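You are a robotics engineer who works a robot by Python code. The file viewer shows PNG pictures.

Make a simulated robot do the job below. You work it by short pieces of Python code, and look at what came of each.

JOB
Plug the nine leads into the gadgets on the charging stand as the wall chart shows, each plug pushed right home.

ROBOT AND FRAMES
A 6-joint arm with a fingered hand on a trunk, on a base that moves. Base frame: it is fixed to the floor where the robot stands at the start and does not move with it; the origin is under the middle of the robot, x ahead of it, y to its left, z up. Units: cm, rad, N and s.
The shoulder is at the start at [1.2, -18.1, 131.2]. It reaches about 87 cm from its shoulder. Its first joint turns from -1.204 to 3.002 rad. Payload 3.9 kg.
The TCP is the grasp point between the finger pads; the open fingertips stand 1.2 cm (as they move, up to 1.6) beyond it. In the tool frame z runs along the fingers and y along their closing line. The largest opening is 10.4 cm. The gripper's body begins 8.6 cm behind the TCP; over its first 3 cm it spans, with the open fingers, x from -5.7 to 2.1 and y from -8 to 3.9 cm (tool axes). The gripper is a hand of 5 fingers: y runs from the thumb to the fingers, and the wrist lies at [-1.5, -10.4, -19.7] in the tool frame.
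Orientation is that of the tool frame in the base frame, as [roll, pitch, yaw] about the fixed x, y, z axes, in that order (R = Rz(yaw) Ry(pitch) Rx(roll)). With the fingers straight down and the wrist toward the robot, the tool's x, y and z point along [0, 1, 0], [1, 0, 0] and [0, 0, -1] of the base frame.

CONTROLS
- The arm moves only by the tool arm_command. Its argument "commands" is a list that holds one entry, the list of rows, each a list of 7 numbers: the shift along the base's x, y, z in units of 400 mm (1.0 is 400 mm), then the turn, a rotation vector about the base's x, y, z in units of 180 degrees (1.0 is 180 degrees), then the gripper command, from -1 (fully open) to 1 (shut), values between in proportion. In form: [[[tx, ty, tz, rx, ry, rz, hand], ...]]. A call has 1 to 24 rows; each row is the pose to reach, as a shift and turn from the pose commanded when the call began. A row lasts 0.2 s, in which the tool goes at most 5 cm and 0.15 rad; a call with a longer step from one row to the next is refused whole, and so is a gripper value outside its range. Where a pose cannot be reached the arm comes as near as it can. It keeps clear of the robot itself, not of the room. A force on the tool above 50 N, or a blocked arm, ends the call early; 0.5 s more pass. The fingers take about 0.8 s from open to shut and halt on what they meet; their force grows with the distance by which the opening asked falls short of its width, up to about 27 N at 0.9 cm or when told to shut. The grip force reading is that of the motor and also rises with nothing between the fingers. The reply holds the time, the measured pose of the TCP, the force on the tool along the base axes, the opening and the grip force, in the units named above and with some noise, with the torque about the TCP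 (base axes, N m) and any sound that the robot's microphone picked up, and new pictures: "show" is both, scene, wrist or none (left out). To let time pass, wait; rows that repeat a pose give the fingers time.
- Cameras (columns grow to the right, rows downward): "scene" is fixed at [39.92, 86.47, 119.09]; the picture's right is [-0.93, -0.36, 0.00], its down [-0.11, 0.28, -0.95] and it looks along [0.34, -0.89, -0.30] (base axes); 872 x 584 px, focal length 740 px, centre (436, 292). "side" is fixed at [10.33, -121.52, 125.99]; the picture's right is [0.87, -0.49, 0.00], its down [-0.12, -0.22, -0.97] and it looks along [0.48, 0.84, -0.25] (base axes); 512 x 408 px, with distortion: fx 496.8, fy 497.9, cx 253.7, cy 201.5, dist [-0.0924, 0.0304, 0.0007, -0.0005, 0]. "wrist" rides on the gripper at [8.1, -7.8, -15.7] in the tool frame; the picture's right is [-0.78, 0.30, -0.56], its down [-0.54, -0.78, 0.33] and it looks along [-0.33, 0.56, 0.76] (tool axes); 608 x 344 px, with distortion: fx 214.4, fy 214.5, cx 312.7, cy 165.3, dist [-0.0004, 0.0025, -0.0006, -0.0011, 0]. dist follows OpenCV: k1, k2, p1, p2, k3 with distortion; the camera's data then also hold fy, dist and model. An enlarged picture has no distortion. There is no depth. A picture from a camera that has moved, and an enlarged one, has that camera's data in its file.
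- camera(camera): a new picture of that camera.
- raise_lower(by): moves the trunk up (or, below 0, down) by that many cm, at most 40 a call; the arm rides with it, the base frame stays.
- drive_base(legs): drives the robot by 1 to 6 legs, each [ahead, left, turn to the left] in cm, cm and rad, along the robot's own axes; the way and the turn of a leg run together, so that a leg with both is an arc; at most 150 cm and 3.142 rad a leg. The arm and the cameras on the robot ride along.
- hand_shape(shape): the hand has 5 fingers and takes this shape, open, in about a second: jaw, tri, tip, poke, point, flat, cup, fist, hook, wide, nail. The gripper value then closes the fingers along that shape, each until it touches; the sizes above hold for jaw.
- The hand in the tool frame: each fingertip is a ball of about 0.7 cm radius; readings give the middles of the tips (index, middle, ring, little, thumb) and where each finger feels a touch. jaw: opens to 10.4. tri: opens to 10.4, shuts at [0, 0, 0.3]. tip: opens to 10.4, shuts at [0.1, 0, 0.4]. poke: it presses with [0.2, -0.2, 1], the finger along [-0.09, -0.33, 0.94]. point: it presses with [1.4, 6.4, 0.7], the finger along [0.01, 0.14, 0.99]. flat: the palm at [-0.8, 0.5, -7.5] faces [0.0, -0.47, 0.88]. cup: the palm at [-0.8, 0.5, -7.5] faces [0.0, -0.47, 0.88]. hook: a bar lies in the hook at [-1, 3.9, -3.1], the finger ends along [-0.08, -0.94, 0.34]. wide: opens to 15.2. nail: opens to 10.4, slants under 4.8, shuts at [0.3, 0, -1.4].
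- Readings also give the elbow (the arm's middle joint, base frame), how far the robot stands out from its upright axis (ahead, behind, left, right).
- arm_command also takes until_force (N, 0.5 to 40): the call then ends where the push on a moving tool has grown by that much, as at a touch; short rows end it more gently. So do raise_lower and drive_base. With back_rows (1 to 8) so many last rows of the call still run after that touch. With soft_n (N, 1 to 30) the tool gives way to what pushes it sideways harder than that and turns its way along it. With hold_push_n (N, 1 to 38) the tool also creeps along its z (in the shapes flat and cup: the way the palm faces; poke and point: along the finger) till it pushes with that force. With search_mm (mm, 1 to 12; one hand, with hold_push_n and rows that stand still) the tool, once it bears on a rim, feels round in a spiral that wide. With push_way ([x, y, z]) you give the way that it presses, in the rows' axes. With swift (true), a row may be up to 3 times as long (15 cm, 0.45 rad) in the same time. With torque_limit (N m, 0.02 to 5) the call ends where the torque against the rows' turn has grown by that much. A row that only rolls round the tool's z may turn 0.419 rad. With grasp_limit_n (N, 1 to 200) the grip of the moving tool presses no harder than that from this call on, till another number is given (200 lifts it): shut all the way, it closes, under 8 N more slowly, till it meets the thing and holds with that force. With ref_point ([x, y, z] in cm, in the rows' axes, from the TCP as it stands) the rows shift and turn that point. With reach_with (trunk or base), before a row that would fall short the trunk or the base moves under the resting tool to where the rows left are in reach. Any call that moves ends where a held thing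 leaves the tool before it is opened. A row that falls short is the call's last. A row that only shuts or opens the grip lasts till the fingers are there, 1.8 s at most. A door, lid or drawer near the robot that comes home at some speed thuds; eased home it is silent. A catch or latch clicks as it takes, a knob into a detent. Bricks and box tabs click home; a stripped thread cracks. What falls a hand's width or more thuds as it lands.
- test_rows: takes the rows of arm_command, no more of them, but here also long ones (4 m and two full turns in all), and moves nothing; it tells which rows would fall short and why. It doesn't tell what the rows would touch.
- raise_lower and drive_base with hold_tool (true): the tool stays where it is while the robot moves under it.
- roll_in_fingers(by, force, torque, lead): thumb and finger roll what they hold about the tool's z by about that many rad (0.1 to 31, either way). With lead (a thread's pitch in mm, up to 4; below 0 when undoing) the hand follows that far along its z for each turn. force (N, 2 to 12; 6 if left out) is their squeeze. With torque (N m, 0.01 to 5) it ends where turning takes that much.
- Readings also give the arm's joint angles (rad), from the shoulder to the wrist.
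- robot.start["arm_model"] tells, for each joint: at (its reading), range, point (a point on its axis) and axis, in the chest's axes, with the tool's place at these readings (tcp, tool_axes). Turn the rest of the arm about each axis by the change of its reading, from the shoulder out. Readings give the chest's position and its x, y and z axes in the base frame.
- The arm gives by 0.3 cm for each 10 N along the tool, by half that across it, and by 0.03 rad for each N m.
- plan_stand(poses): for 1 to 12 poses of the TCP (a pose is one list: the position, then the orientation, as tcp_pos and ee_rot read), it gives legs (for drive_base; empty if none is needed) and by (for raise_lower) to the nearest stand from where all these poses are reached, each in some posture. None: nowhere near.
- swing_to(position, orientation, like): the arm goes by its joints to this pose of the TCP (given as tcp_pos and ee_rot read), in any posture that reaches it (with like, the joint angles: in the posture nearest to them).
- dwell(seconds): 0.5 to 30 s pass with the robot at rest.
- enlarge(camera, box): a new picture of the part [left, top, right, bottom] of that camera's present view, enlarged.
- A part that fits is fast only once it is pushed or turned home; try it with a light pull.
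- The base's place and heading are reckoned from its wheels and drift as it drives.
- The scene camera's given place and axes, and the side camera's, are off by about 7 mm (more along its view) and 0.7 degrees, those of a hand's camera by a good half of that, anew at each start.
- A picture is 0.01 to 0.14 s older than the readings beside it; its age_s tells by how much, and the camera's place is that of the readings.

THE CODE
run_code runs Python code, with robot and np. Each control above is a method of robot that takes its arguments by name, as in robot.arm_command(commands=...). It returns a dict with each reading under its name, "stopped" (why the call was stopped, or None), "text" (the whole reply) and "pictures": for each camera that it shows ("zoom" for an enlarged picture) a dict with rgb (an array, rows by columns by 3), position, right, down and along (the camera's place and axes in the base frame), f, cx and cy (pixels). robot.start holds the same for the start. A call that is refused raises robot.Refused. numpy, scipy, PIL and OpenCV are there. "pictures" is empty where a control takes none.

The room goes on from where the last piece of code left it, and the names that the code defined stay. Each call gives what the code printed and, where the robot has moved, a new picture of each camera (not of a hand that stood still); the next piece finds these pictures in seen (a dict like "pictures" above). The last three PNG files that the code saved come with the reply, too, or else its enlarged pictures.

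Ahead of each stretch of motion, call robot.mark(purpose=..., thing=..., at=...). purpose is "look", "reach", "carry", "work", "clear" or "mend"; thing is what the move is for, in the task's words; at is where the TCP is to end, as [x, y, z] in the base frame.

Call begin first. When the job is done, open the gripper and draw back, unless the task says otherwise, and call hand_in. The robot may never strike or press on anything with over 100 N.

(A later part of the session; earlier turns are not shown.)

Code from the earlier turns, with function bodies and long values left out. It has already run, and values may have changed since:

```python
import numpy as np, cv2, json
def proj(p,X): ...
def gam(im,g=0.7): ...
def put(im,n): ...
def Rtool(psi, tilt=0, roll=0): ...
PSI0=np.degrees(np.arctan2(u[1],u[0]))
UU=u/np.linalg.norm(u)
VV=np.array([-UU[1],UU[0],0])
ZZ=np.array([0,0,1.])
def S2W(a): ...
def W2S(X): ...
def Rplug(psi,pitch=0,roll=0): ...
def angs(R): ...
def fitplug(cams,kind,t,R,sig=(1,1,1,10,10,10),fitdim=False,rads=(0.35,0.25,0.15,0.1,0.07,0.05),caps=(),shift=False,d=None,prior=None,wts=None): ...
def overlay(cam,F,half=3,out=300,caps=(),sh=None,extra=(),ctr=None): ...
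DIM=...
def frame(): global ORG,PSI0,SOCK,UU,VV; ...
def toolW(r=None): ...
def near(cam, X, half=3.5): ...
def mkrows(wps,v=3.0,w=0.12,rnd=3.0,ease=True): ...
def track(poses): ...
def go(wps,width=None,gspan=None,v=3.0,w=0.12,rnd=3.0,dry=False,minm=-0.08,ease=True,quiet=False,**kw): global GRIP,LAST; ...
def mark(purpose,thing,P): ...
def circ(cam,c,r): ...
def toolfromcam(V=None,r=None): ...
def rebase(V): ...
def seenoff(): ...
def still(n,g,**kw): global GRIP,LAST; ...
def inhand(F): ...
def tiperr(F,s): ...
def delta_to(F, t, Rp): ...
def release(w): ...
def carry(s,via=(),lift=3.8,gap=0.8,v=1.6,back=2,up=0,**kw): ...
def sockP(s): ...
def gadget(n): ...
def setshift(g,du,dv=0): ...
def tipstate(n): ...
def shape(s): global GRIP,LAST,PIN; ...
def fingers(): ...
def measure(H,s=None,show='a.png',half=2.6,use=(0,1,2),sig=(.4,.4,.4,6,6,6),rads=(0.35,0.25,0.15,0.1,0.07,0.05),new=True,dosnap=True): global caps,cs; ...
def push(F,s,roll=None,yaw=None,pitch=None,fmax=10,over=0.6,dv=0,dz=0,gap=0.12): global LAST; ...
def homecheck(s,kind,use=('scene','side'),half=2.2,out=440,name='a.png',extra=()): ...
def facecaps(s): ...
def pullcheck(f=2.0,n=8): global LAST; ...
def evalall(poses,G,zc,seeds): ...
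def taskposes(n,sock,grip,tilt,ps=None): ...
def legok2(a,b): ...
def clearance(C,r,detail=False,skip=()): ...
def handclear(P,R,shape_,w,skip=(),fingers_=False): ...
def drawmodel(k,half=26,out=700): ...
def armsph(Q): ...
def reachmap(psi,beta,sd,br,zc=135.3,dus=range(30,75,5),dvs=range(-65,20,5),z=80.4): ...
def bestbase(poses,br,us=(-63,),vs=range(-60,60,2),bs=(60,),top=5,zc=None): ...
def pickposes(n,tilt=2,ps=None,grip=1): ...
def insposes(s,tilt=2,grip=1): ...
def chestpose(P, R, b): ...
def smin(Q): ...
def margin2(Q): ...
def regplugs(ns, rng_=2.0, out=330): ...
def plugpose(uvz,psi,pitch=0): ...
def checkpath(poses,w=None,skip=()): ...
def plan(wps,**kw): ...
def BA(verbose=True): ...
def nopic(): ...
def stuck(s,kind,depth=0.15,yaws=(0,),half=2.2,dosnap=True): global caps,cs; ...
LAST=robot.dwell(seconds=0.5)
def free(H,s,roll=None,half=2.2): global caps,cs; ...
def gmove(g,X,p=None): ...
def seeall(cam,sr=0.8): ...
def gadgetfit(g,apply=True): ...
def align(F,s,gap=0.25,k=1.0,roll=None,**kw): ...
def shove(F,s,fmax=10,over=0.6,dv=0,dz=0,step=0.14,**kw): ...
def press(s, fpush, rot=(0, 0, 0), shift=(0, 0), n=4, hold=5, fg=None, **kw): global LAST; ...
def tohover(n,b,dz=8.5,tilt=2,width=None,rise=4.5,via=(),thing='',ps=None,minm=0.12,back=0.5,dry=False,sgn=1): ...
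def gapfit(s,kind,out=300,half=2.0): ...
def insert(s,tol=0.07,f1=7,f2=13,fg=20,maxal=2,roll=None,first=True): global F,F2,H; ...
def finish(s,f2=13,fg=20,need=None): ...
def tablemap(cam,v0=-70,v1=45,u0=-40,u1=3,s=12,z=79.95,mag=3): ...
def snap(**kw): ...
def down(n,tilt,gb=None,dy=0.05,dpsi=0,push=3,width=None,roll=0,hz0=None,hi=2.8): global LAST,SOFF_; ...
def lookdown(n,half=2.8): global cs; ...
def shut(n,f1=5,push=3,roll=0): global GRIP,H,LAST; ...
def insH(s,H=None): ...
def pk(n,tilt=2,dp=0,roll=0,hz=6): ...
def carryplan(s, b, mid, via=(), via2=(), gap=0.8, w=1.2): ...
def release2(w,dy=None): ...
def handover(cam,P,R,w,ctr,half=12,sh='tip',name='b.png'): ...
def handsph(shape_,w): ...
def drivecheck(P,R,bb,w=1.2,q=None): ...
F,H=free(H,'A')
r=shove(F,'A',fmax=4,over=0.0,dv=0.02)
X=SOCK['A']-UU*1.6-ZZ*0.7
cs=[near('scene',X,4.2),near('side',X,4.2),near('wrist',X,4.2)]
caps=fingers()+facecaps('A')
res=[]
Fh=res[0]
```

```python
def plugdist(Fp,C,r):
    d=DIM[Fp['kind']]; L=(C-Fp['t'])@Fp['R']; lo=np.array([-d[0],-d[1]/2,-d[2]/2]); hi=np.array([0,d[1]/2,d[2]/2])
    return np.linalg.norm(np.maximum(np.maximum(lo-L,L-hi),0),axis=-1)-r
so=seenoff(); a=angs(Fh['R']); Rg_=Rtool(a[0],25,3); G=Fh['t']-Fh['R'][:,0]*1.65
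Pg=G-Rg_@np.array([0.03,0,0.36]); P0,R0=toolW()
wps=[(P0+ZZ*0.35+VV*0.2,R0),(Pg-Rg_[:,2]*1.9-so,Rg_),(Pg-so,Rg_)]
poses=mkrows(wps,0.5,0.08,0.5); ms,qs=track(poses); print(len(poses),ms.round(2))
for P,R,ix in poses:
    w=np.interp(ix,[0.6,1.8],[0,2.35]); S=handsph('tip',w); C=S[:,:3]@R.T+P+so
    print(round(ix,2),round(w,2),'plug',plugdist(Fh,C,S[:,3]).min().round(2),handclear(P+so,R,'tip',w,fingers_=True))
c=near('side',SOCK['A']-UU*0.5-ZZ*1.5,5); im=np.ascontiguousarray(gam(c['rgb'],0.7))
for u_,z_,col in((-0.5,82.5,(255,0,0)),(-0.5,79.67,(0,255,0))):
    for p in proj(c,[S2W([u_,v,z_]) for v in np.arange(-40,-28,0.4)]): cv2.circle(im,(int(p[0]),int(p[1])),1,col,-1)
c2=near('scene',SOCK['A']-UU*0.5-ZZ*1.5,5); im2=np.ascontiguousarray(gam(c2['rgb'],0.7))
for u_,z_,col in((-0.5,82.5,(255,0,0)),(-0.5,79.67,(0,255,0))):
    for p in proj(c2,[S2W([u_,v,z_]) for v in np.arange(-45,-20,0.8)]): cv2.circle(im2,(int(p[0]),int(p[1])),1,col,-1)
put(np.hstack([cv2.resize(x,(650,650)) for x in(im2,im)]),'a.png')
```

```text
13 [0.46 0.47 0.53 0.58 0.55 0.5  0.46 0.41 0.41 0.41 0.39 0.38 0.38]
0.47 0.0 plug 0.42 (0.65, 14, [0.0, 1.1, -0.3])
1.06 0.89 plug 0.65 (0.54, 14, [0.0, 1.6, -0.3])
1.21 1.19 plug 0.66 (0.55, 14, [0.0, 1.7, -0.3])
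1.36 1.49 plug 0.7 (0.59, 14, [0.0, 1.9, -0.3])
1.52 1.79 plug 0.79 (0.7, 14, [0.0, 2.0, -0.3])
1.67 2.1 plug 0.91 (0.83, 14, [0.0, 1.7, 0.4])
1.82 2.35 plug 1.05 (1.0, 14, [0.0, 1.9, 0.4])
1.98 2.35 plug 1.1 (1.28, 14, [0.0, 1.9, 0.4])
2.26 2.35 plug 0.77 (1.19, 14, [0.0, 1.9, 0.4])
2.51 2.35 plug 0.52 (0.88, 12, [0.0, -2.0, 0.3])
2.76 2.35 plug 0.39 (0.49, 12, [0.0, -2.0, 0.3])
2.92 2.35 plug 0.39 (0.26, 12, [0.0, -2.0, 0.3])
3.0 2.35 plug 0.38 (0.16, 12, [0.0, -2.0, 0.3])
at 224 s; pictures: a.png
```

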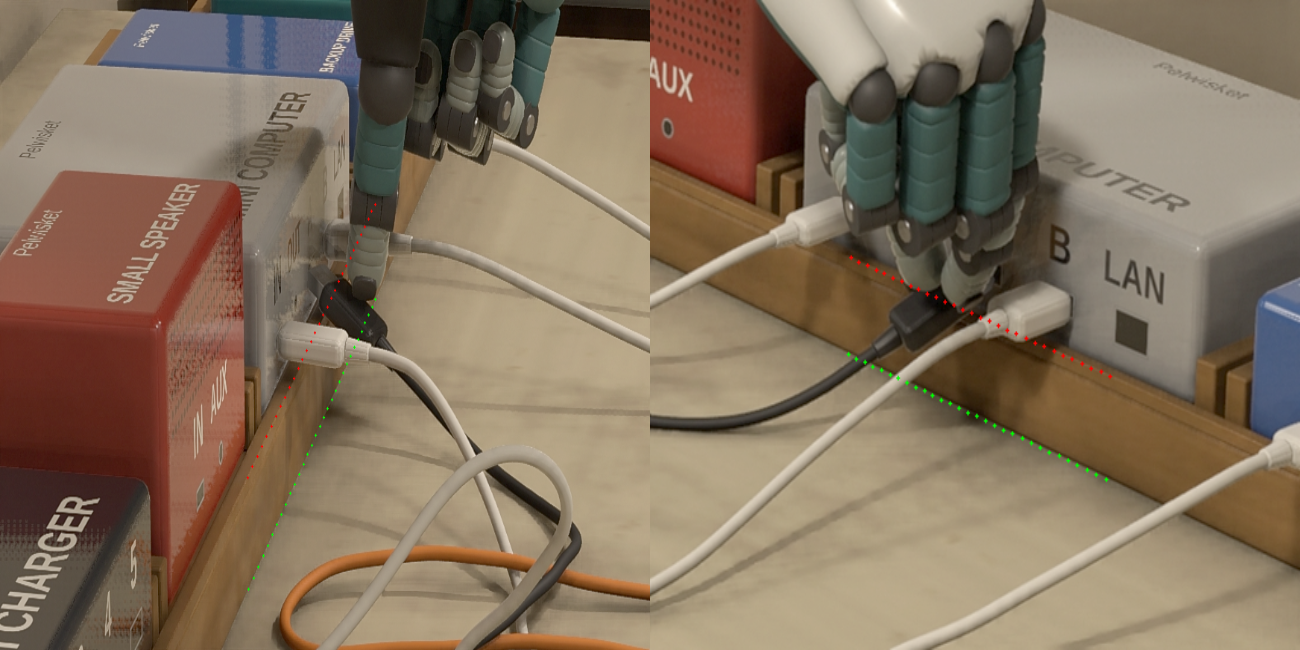

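```python
G=Fh['t']-Fh['R'][:,0]*1.72; Pg=G-Rg_@np.array([0.03,0,0.36])
wps=[(P0+ZZ*0.35+VV*0.2,R0),(Pg-Rg_[:,2]*1.9-so,Rg_),(Pg-so,Rg_)]
mark('mend','grip the slipped black USB-A plug again at computer A',Pg)
go(wps,width=2.35,gspan=(0.4,1.4),v=0.5,w=0.08,rnd=0.5,quiet=True)
snap(); X=Fh['t']-Fh['R'][:,0]*1.2; cs=[near('scene',X,4.2),near('side',X,4.2),near('wrist',X,4.2)]; caps=fingers()+facecaps('A')
Fh2=fitplug(cs,'A',Fh['t'],Fh['R'],sig=np.array((.3,.3,.3,6,6,8)),caps=caps,shift=0.015,rads=(0.25,0.15,0.1,0.07,0.05))
print(W2S(Fh2['t'])-W2S(SOCK['A']),angs(Fh2['R'])-[PSI0,0,0],Fh2['q'])
P,R=toolfromcam(); T=np.array(LAST['fingertips'])[[0,4]]@R.T+P; print('tips in plug frame',(T-Fh2['t'])@Fh2['R'],LAST.get('touch'))
put(np.hstack([overlay(c,Fh2,3.2,440,caps=caps,ctr=X,extra=[circ(c,T[0],0.68),circ(c,T[1],0.78)]) for c in cs]),'a.png')
```

```text
off target [0.06 0.11 0.16] [0.19 0.41 0.17]
landmarks 9 err mrad [0.15 0.33] base [-66.68 -22.  ] 68.8 n [-0.01 -0.   -0.04] [ 0.19  0.08 -0.03]
[-0.75  0.34 -0.4 ] [-22.25  24.92  10.42] [0.65, 0.46, 0.95]
tips in plug frame [[-1.75 -1.82  0.16]
 [-1.75  2.04 -0.24]] None
at 227 s; pictures: scene, wrist, side, a.png
```

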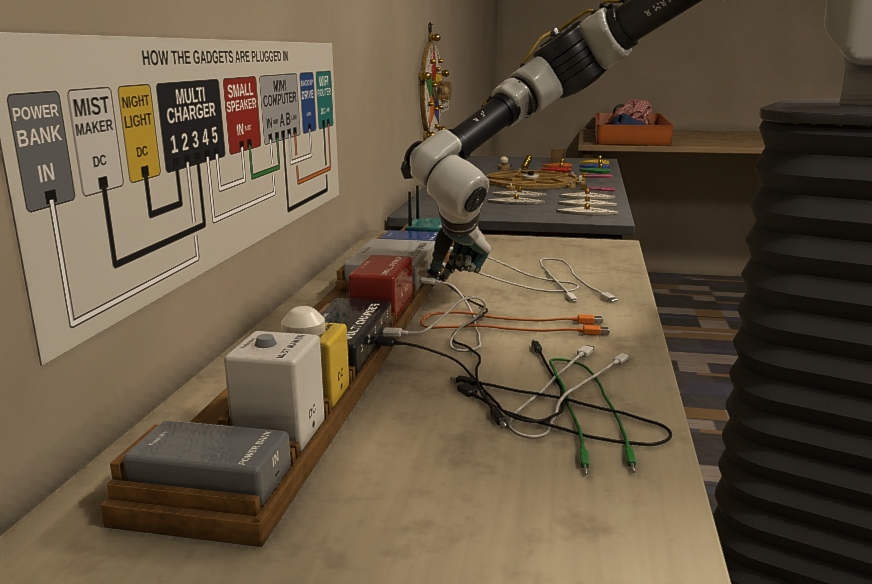

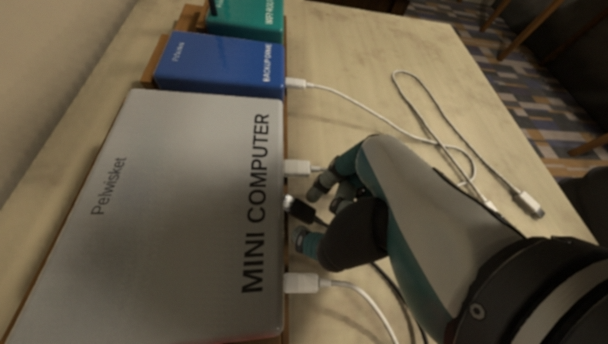

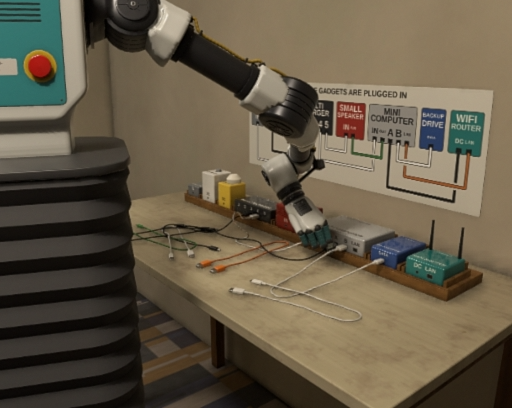

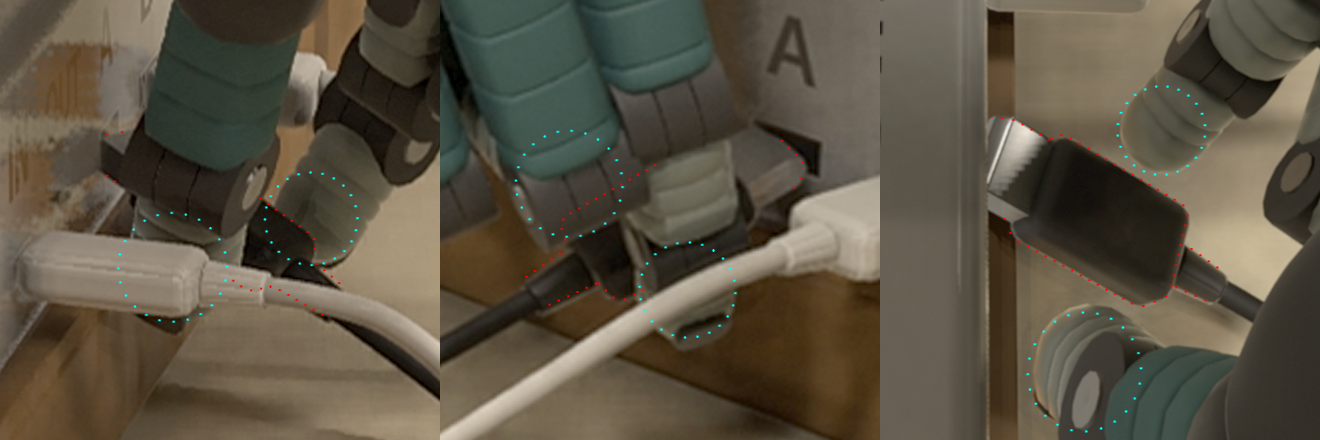

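```python
still(2,1.0,grasp_limit_n=11)
H=inhand(Fh2); H['t'][1]-=0.15
F,H=free(H,'A',half=2.8)
```

```text
{'clock': 228.4, 'stopped': None, 'tcp_pos': [82.5, -30.23, 83.28], 'ft_force': [0.0, 0.2, -0.8], 'moment': [0.0, -0.01, 0.0], 'gripper_width': 1.09, 'finger_force': 10.8, 'joint angles': [-0.319, 1.063, 0.0, 1.192, -2.473, 1.58, -0.079]} tips [0.12, 1.16, 0.4] [0.01, -1.31, 0.23]
    ['mean force: [-0.1, -0.29, 0.22]', 'touch: [[0.06, 0.82, 0.36], -, -, -, [-0.06, -0.77, 0.31]]', "joints allow a turn about the tool's z of: [2.094, -0.524]"]
landmarks 9 err mrad [0.1  0.39] base [-66.67 -21.95] 68.8 n [-0.01 -0.   -0.03] [ 0.17  0.08 -0.04]
TIP u,v,z [ 0.02  0.02 -0.01] yaw,pitch,roll [-19.55  26.74   7.2 ] q [0.9, 0.62, 0.7] | in hand [1.76 0.04 0.33] [3.07 1.97 5.33]
at 228 s; pictures: scene, wrist, side, a.png
```

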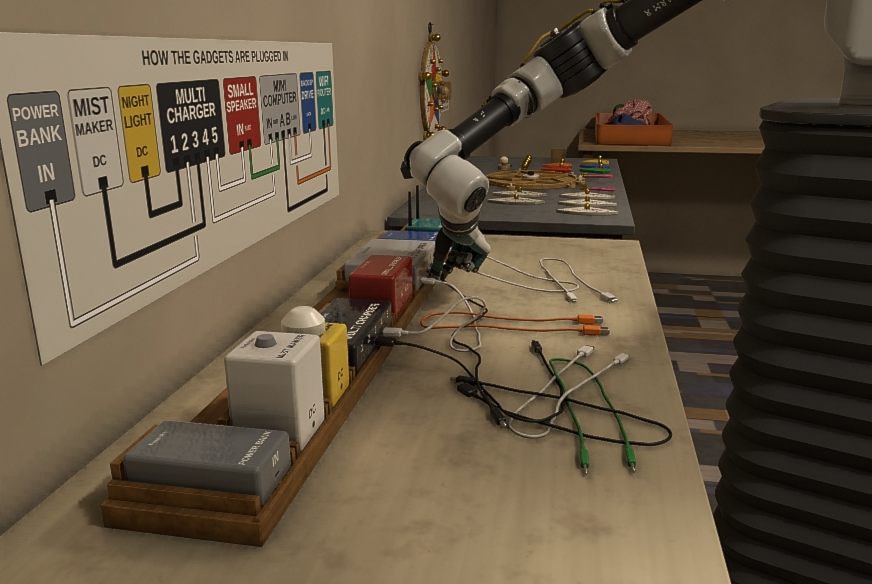

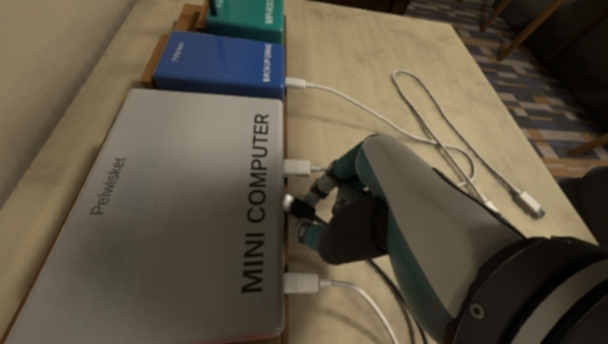

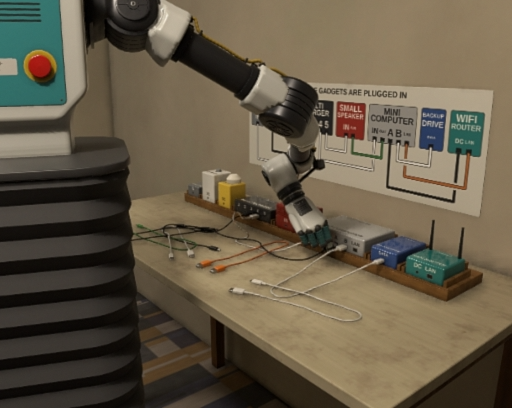

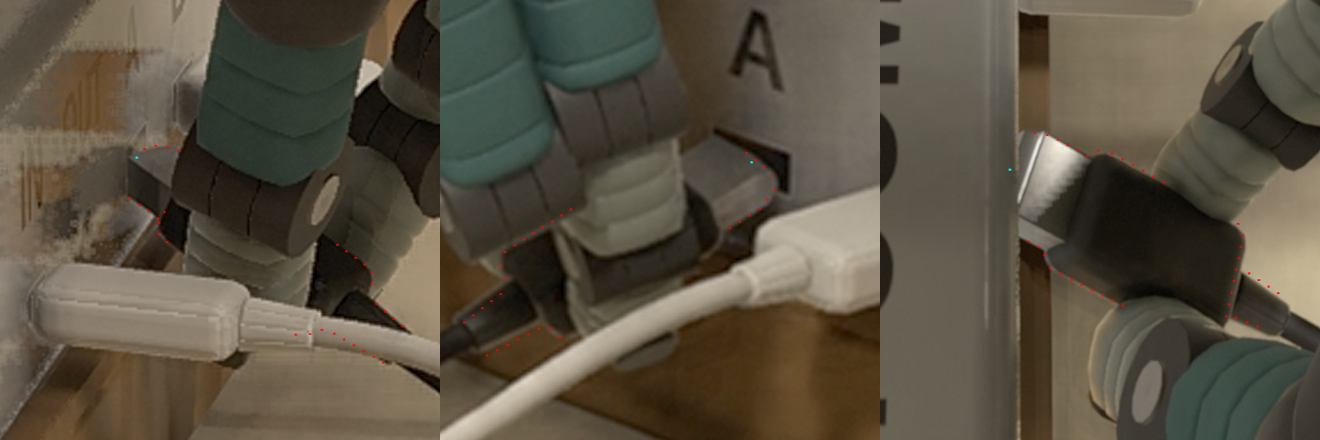

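```python
Pa,Ra=delta_to(F,F['t']-F['R'][:,0]*0.35-UU*0.1,F['R']); Rt=Rplug(PSI0)
Pb,Rb=delta_to(F,SOCK['A']-UU*(0.4+0.92),Rt)
plan([(Pa,Ra),(Pb,Rb)],w=1.2)
mark('work','line up and push the black USB-A plug into computer A',Pb+UU*1.3)
go([(Pa,Ra),(Pb,Rb)],v=0.5,w=0.09,rnd=0.3,quiet=True)
F,H=free(H,'A')
```

```text
rows 7 margin 0.33 at 6 arm clear 9.3 hand clear (0.5, 14, [0.0, 1.7, -0.3]) at 6 end q [-0.24  1.1   1.02 -2.38  1.67 -0.77]
   off target [-0.05 -0.06 -0.26] [-0.07 -0.63  0.21]
landmarks 10 err mrad [0.19 0.3 ] base [-66.66 -21.93] 68.8 n [-0.02  0.01 -0.04] [-0.06  0.02  0.05]
TIP u,v,z [-0.43 -0.09  0.02] yaw,pitch,roll [-2.79  0.07 -1.3 ] q [0.95, 0.94, 0.92] | in hand [1.75 0.08 0.3 ] [0.24 1.34 4.13]
at 231 s; pictures: scene, wrist, side, a.png
```

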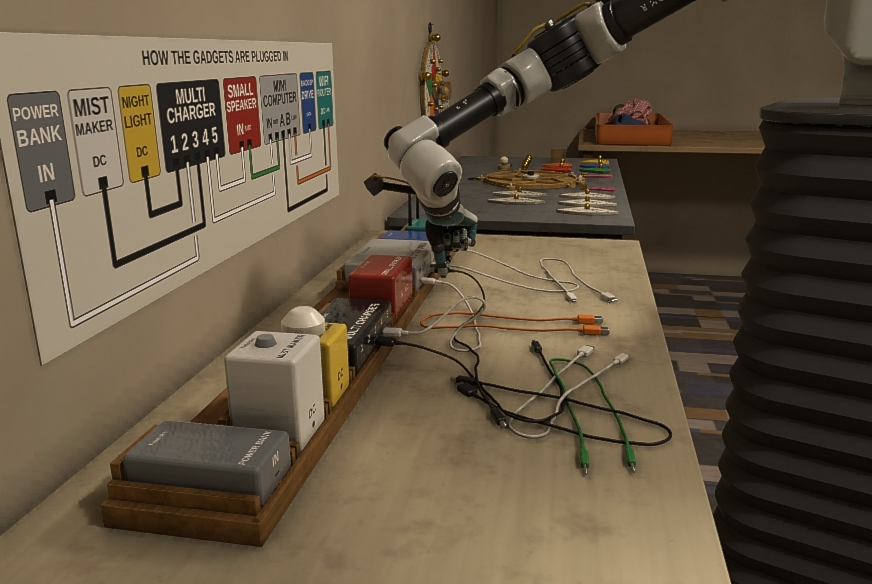

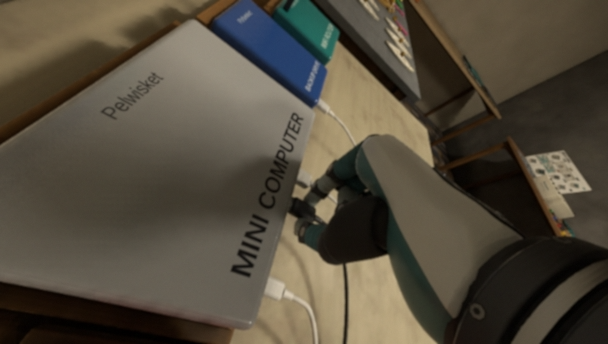

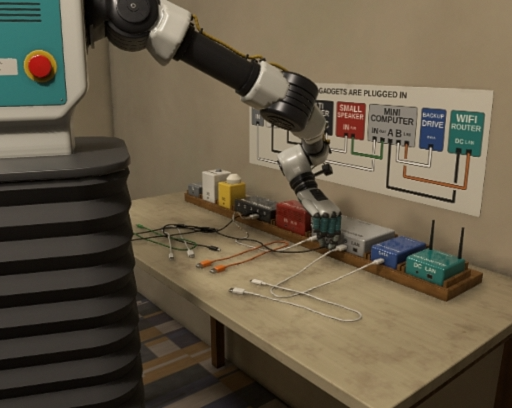

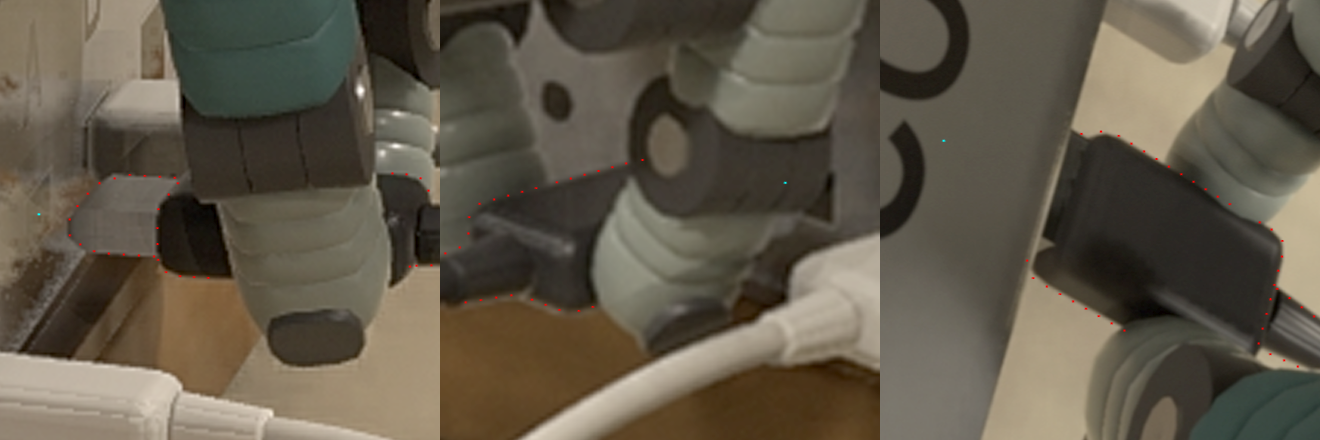

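```python
r=shove(F,'A',fmax=7,over=0.2,dv=0.03,grasp_limit_n=15); print(r)
gadgetfit('pc'); F2=stuck('A','A',yaws=(-4,0,4),depth=0.45)
```

```text
tcp [ -2.48 -33.91  83.95] force u,v,z [-4.37 -1.05  0.5 ] width 1.0 grip 14.6 stopped in row 10: the force on the tool changed by as much as was asked; the commanded pose now lies on the row's line, as far along as the tool got ['touch: [[0.4, 0.94, 0.42], -, -, -, [0.16, -0.73, 0.39]]']
tool from home u,v,z [-0.74 -0.15  0.12]
False
pc shift [0.1  0.02] deg 0.03 seen [4, 4] res 3.6
landmarks 10 err mrad [0.11 0.19] base [-66.71 -21.89] 68.7 n [-0.06  0.08  0.01] [-0.09 -0.04 -0.01]
shoulder [-0.84  0.22 -0.01] yaw,pitch,roll [ 8.53  0.19 -0.82] [0.8, 0.86, 0.85] tip [ 0.07  0.36 -0.01] in hand [ 1.79 -0.21  0.27] tips [0.43, 1.3, 0.35] [0.0, -1.26, 0.29]
at 233 s; pictures: scene, wrist, side, a.png
```

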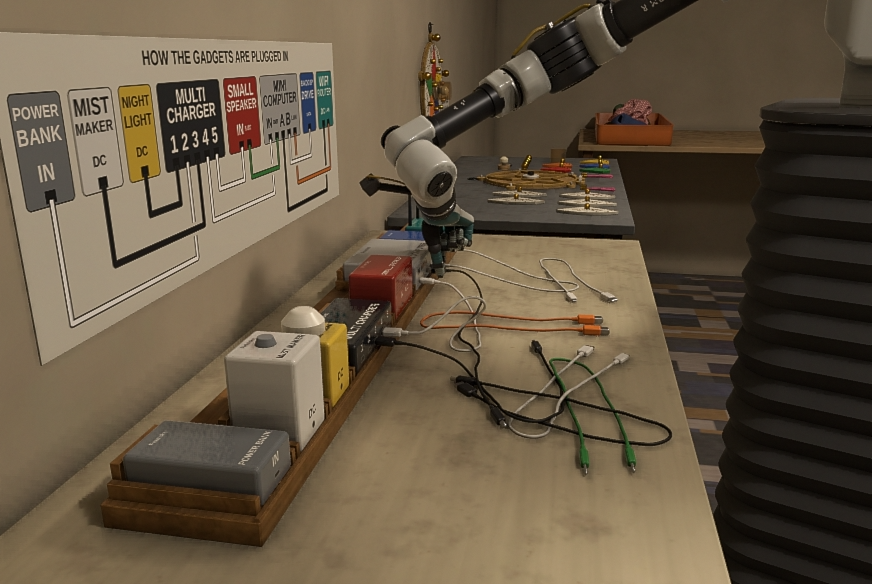

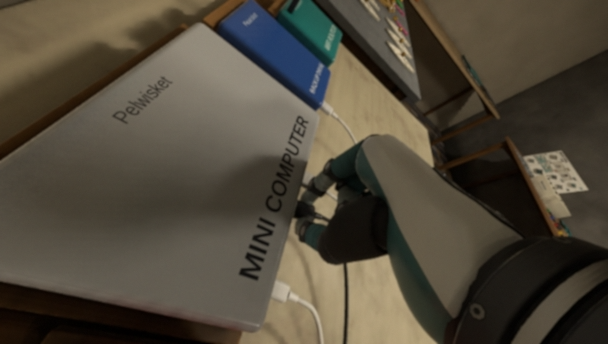

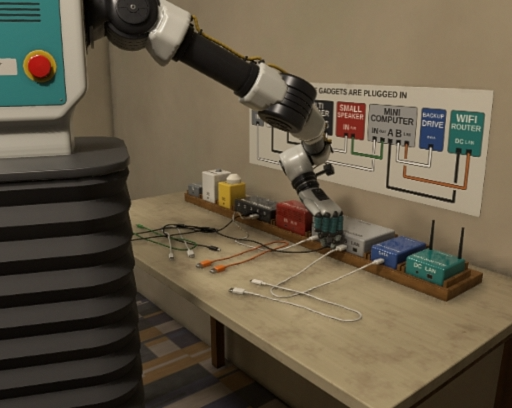

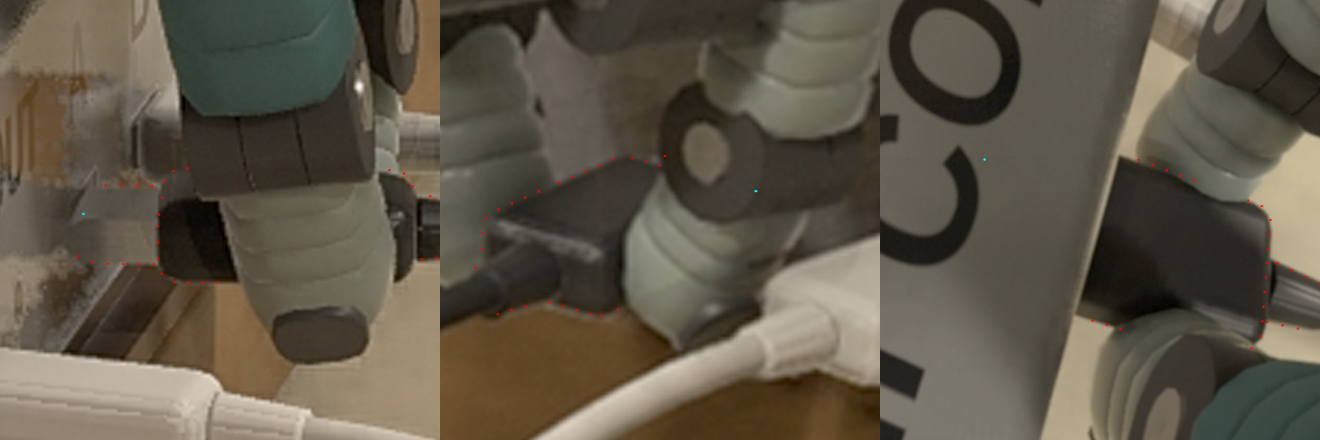

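```python
Pa,Ra=delta_to(F2,F2['t']-UU*0.45,F2['R'])
Pb,Rb=delta_to(F2,SOCK['A']-UU*(0.3+0.92),Rplug(PSI0))
go([(Pa,Ra),(Pb,Rb)],v=0.35,w=0.06,rnd=0.1,ease=False,quiet=True)
H=inhand(F2) if False else H
snap(); F0=dict(t=SOCK['A']-UU*1.25,R=Rplug(PSI0),kind='A'); H=inhand(F0)
gadgetfit('pc'); F,H=free(H,'A'); print(LAST['fingertips'][0],LAST['fingertips'][4],LAST['finger_force'])
```

```text
off target [0.04 0.16 0.1 ] [ 0.03 -0.08  0.36]
landmarks 9 err mrad [0.11 0.24] base [-66.69 -21.85] 68.7 n [-0.01 -0.12  0.05] [ 0.   -0.04 -0.09]
pc shift [0.1  0.02] deg 0.05 seen [1, 5] res 0.6
landmarks 9 err mrad [0.13 0.26] base [-66.69 -21.83] 68.7 n [-0.   -0.1   0.05] [ 0.01 -0.03 -0.09]
TIP u,v,z [ 0.02 -0.64  0.11] yaw,pitch,roll [-16.79   1.07  -1.22] q [1.0, 0.83, 0.93] | in hand [2.16 0.2  0.25] [-5.52  2.66  3.55]
[0.39, 1.15, 0.43] [0.62, -1.29, 0.33] 14.7
at 235 s; pictures: scene, wrist, side, a.png
```

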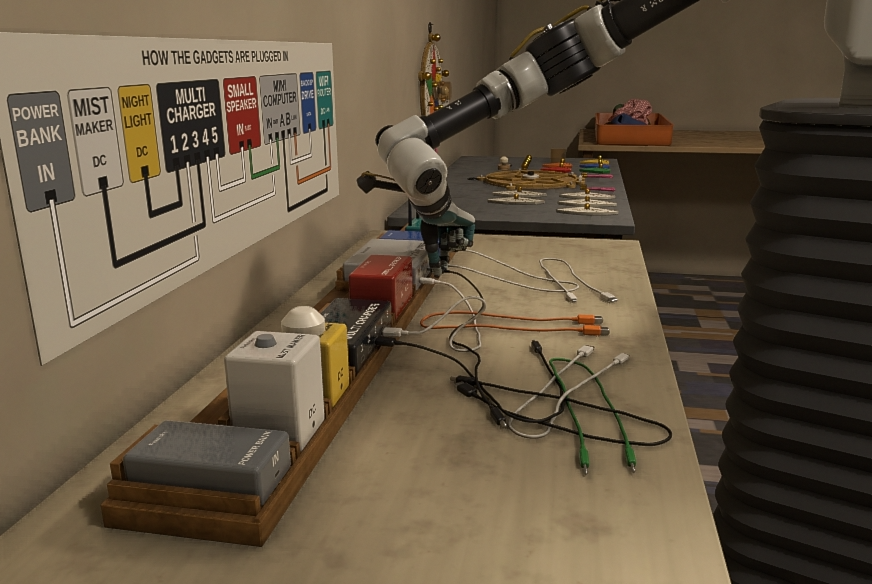

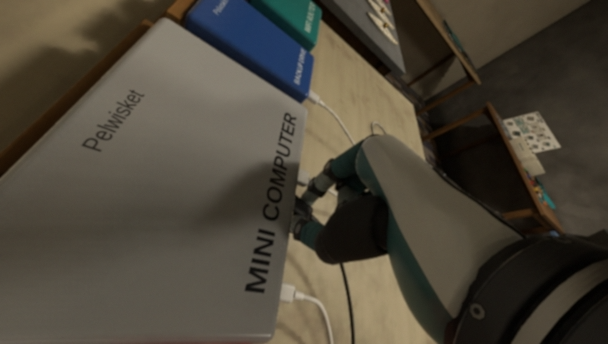

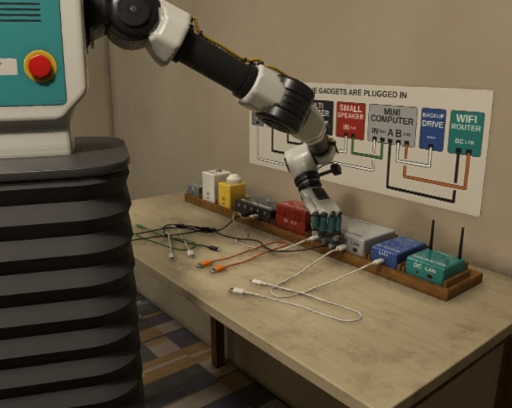

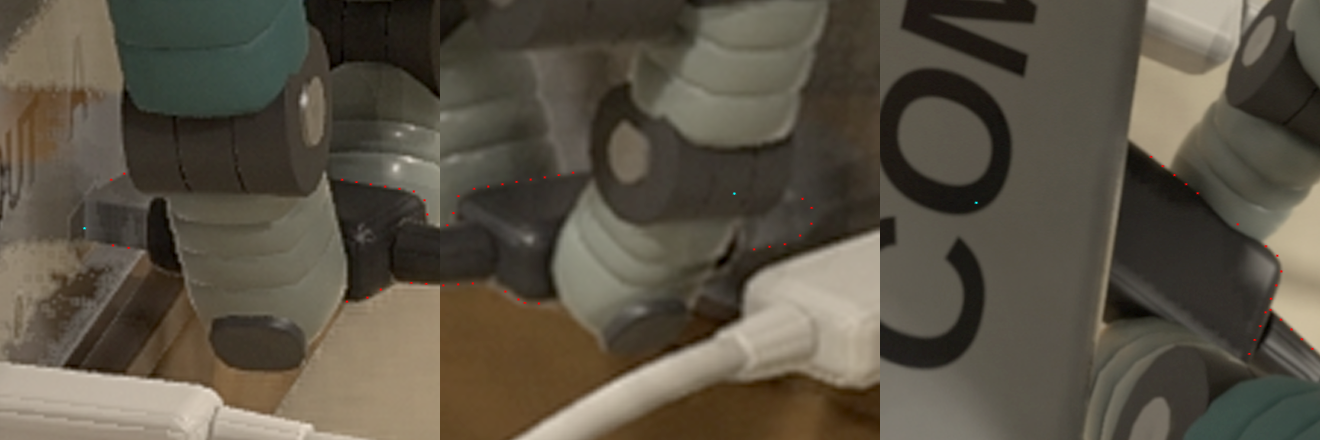

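```python
Pa,Ra=delta_to(F,F['t']-UU*0.3,F['R'])
Pb,Rb=delta_to(F,SOCK['A']-UU*(0.3+0.92)-VV*0.05,Rplug(PSI0-5))
go([(Pa,Ra),(Pb,Rb)],v=0.3,w=0.06,rnd=0.1,ease=False,quiet=True,grasp_limit_n=11)
gadgetfit('pc'); H['t'][0]-=0.2; F,H=free(H,'A'); print(LAST['fingertips'][0],LAST['fingertips'][4],LAST['finger_force'])
```

```text
off target [-0.03  0.05  0.07] [ 0.07 -0.03  0.  ]
pc shift [0.1  0.02] deg 0.03 seen [5, 5] res 0.8
landmarks 10 err mrad [0.1 0.2] base [-66.68 -21.8 ] 68.7 n [-0.04 -0.04  0.03] [-0.08  0.02  0.  ]
TIP u,v,z [-0.62 -0.24  0.01] yaw,pitch,roll [-8.31  0.44 -0.92] q [0.95, 0.8, 0.9] | in hand [1.87 0.32 0.26] [-8.69  2.72  2.69]
[0.05, 1.32, 0.45] [0.39, -1.15, 0.29] 11.0
at 236 s; pictures: scene, wrist, side, a.png
```

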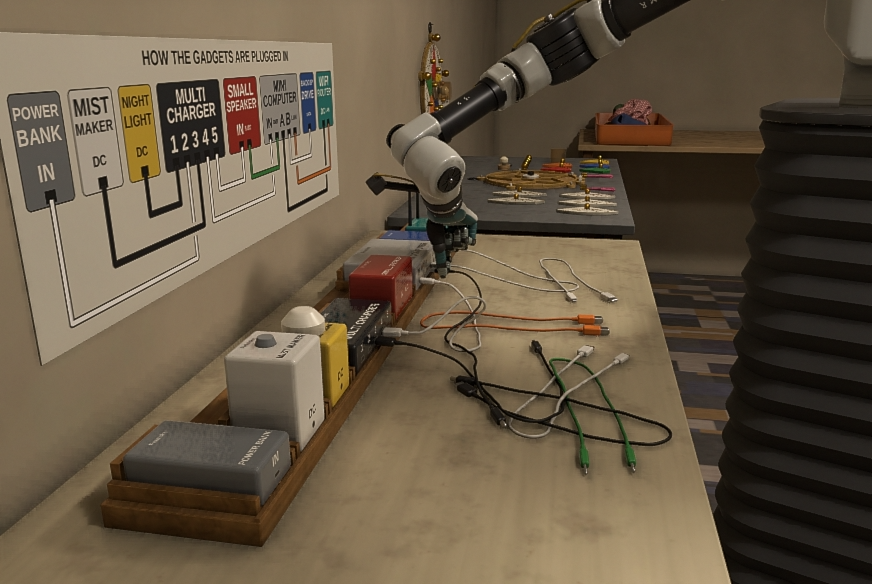

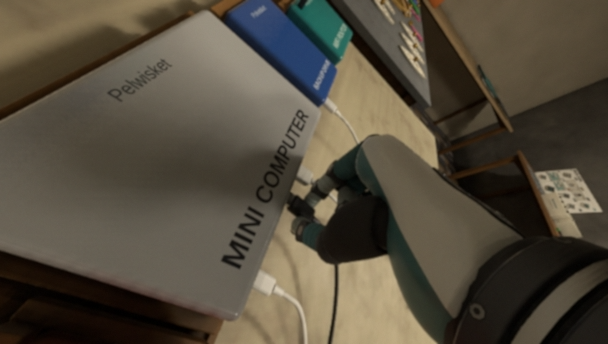

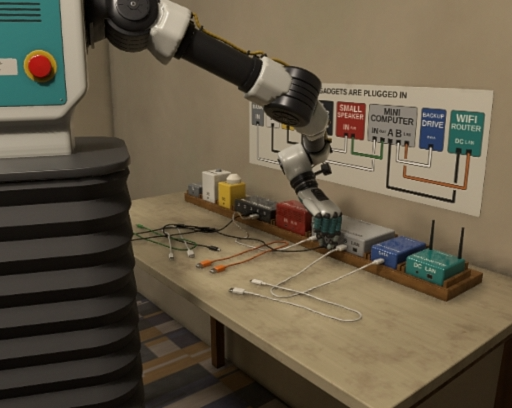

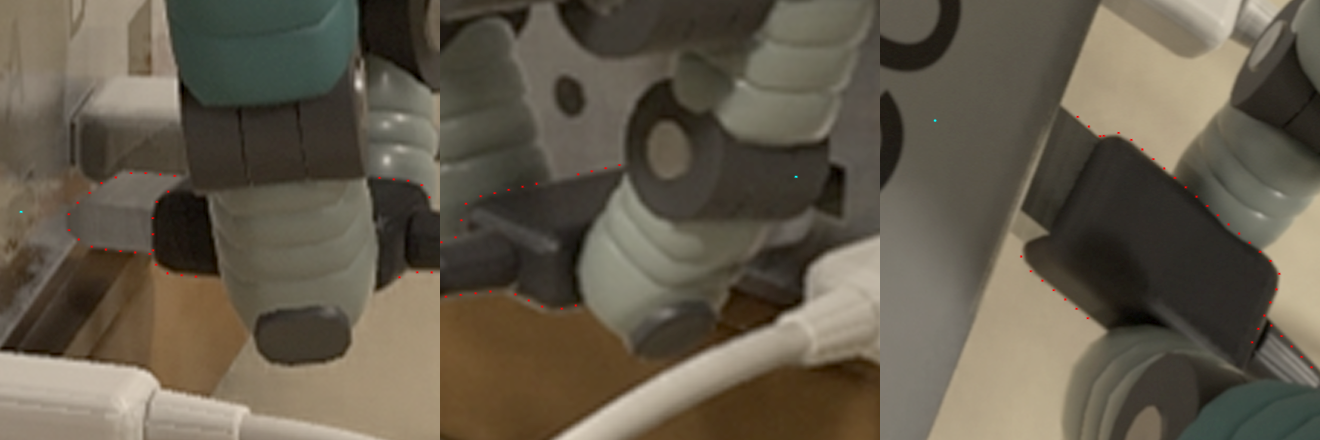

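```python
align(F,'A',0.25,k=0.85); F,H=free(H,'A'); print(LAST['fingertips'][0],LAST['fingertips'][4],LAST['finger_force'])
```

```text
off target [ 0.11  0.03 -0.2 ] [-0.18  0.   -0.12]
landmarks 10 err mrad [0.06 0.21] base [-66.66 -21.79] 68.6 n [ 0.07 -0.1   0.02] [ 0.02 -0.04  0.06]
TIP u,v,z [-0.36  0.33 -0.09] yaw,pitch,roll [ 7.99 -1.91  0.91] q [0.92, 0.79, 0.85] | in hand [1.74 0.05 0.28] [0.73 1.2  3.21]
[0.05, 1.25, 0.41] [0.03, -1.35, 0.38] 11.1
at 238 s; pictures: scene, wrist, side, a.png
```

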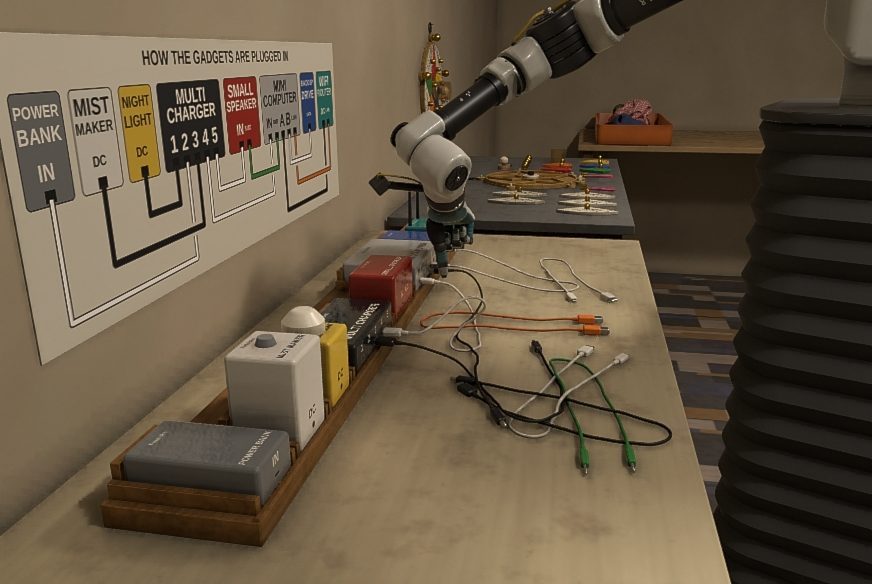

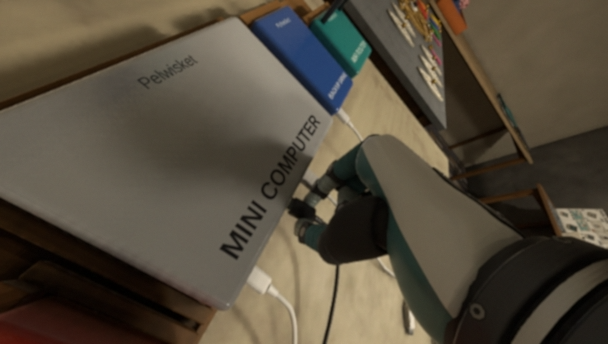

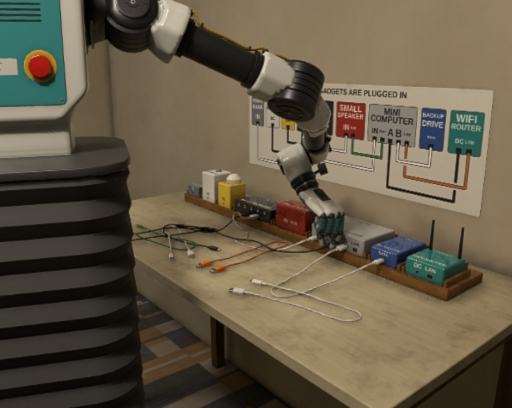

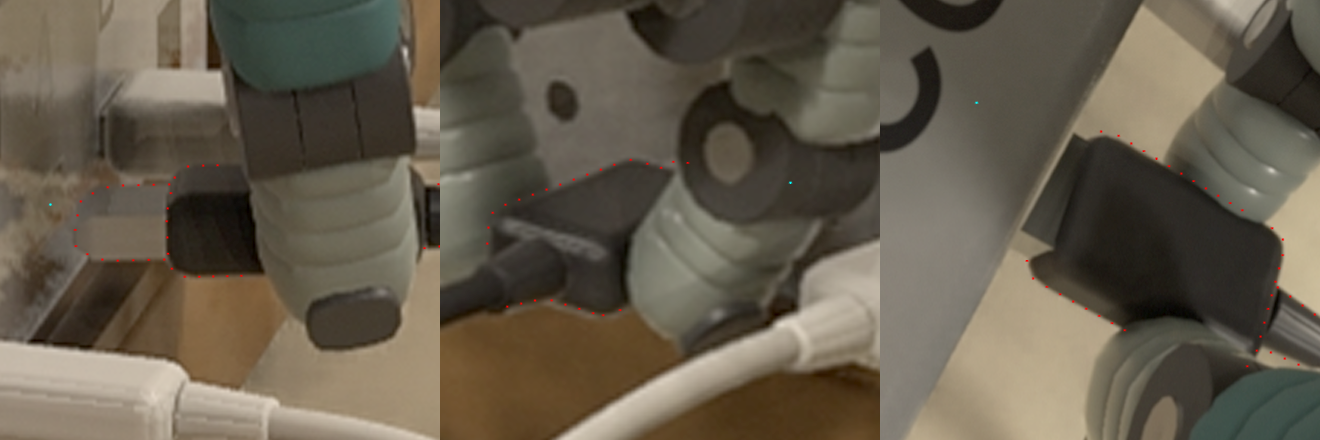

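```python
align(F,'A',0.25,k=0.95); F,H=free(H,'A'); print(LAST['fingertips'][0],LAST['fingertips'][4],LAST['finger_force'])
e=tiperr(F,'A'); a=angs(F['R'])-[PSI0,0,0]
if max(abs(e[1]),abs(e[2]))<0.17 and abs(a[0])<4:
    r=shove(F,'A',fmax=7,over=0.2,dv=0.02); print(r)
    gadgetfit('pc'); F2=stuck('A','A',yaws=(-4,0,4),depth=0.45)
```

```text
off target [-0.11  0.01 -0.  ] [ 0.08 -0.34  0.1 ]
landmarks 10 err mrad [0.09 0.16] base [-66.67 -21.79] 68.6 n [ 0.07  0.06 -0.04] [-0.05 -0.02 -0.05]
TIP u,v,z [-0.31 -0.04  0.04] yaw,pitch,roll [-0.04  0.95 -0.81] q [0.94, 0.86, 0.89] | in hand [1.76 0.06 0.28] [0.13 1.9  2.42]
[0.05, 1.25, 0.41] [0.03, -1.35, 0.38] 10.8
tcp [ -2.08 -33.83  83.83] force u,v,z [-4.59 -0.4  -0.3 ] width 1.05 grip 11.6 stopped in row 11: the force on the tool changed by as much as was asked; the commanded pose now lies on the row's line, as far along as the tool got ['touch: [[0.16, 0.76, 0.37], -, -, -, [0.03, -0.79, 0.28]]']
tool from home u,v,z [-0.42 -0.06 -0.01]
False
pc shift [0.1  0.02] deg 0.03 seen [2, 4] res 1.6
landmarks 10 err mrad [0.09 0.16] base [-66.66 -21.78] 68.6 n [ 0.01 -0.02  0.03] [ 0.   -0.07 -0.03]
shoulder [-0.5  -0.   -0.06] yaw,pitch,roll [-0.22  2.19  0.03] [0.93, 0.77, 0.75] tip [ 0.42 -0.   -0.03] in hand [1.66 0.09 0.23] tips [0.09, 1.31, 0.4] [0.03, -1.35, 0.38]
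at 242 s; pictures: scene, wrist, side, a.png
```

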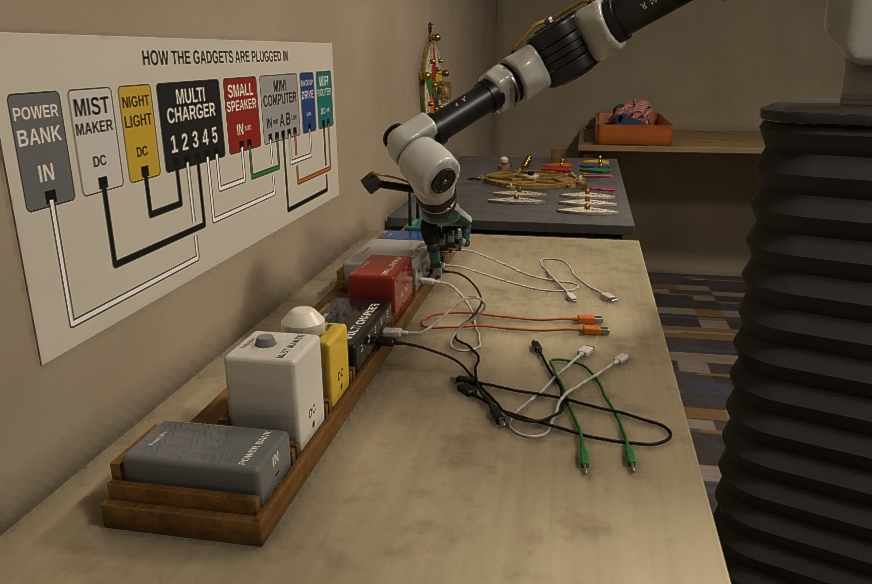

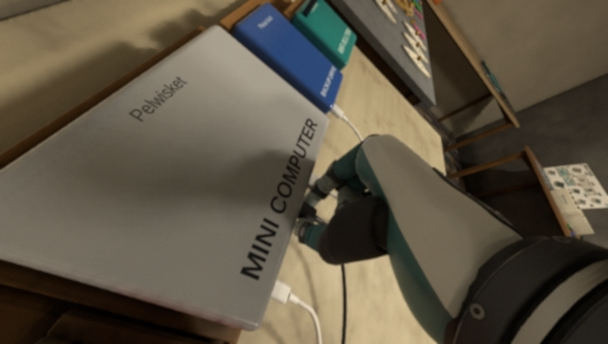

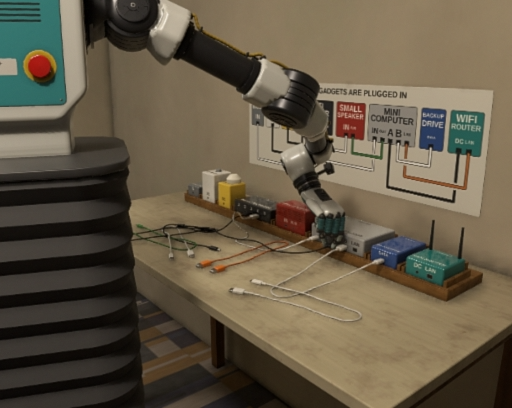

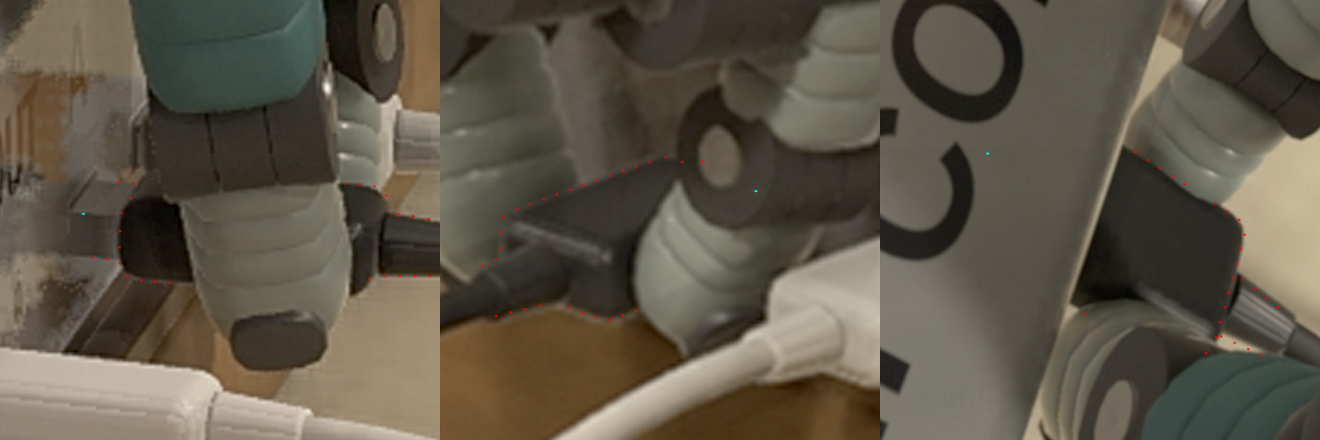

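```python
r=finish('A',13,14); print(r)
F2=stuck('A','A',yaws=(-3,0,3),depth=0.85)
```

```text
tcp [ -1.57 -33.84  84.  ] force u,v,z [-8.56 -1.39  0.6 ] width 1.12 grip 14.4 None ['touch: [[-0.06, 0.88, 0.42], -, -, -, [-0.11, -0.69, 0.26]]', 'heard: snap']
True
landmarks 10 err mrad [0.1 0.2] base [-66.66 -21.79] 68.7 n [-0.    0.08 -0.14] [-0.02 -0.04 -0.05]
shoulder [-0.05  0.09  0.05] yaw,pitch,roll [ 2.94  0.3  -1.27] [0.96, 0.76, 0.89] tip [0.87 0.14 0.05] in hand [1.51 0.01 0.2 ] tips [0.09, 1.31, 0.4] [-0.12, -1.21, 0.26]
at 244 s; pictures: scene, wrist, side, a.png
```

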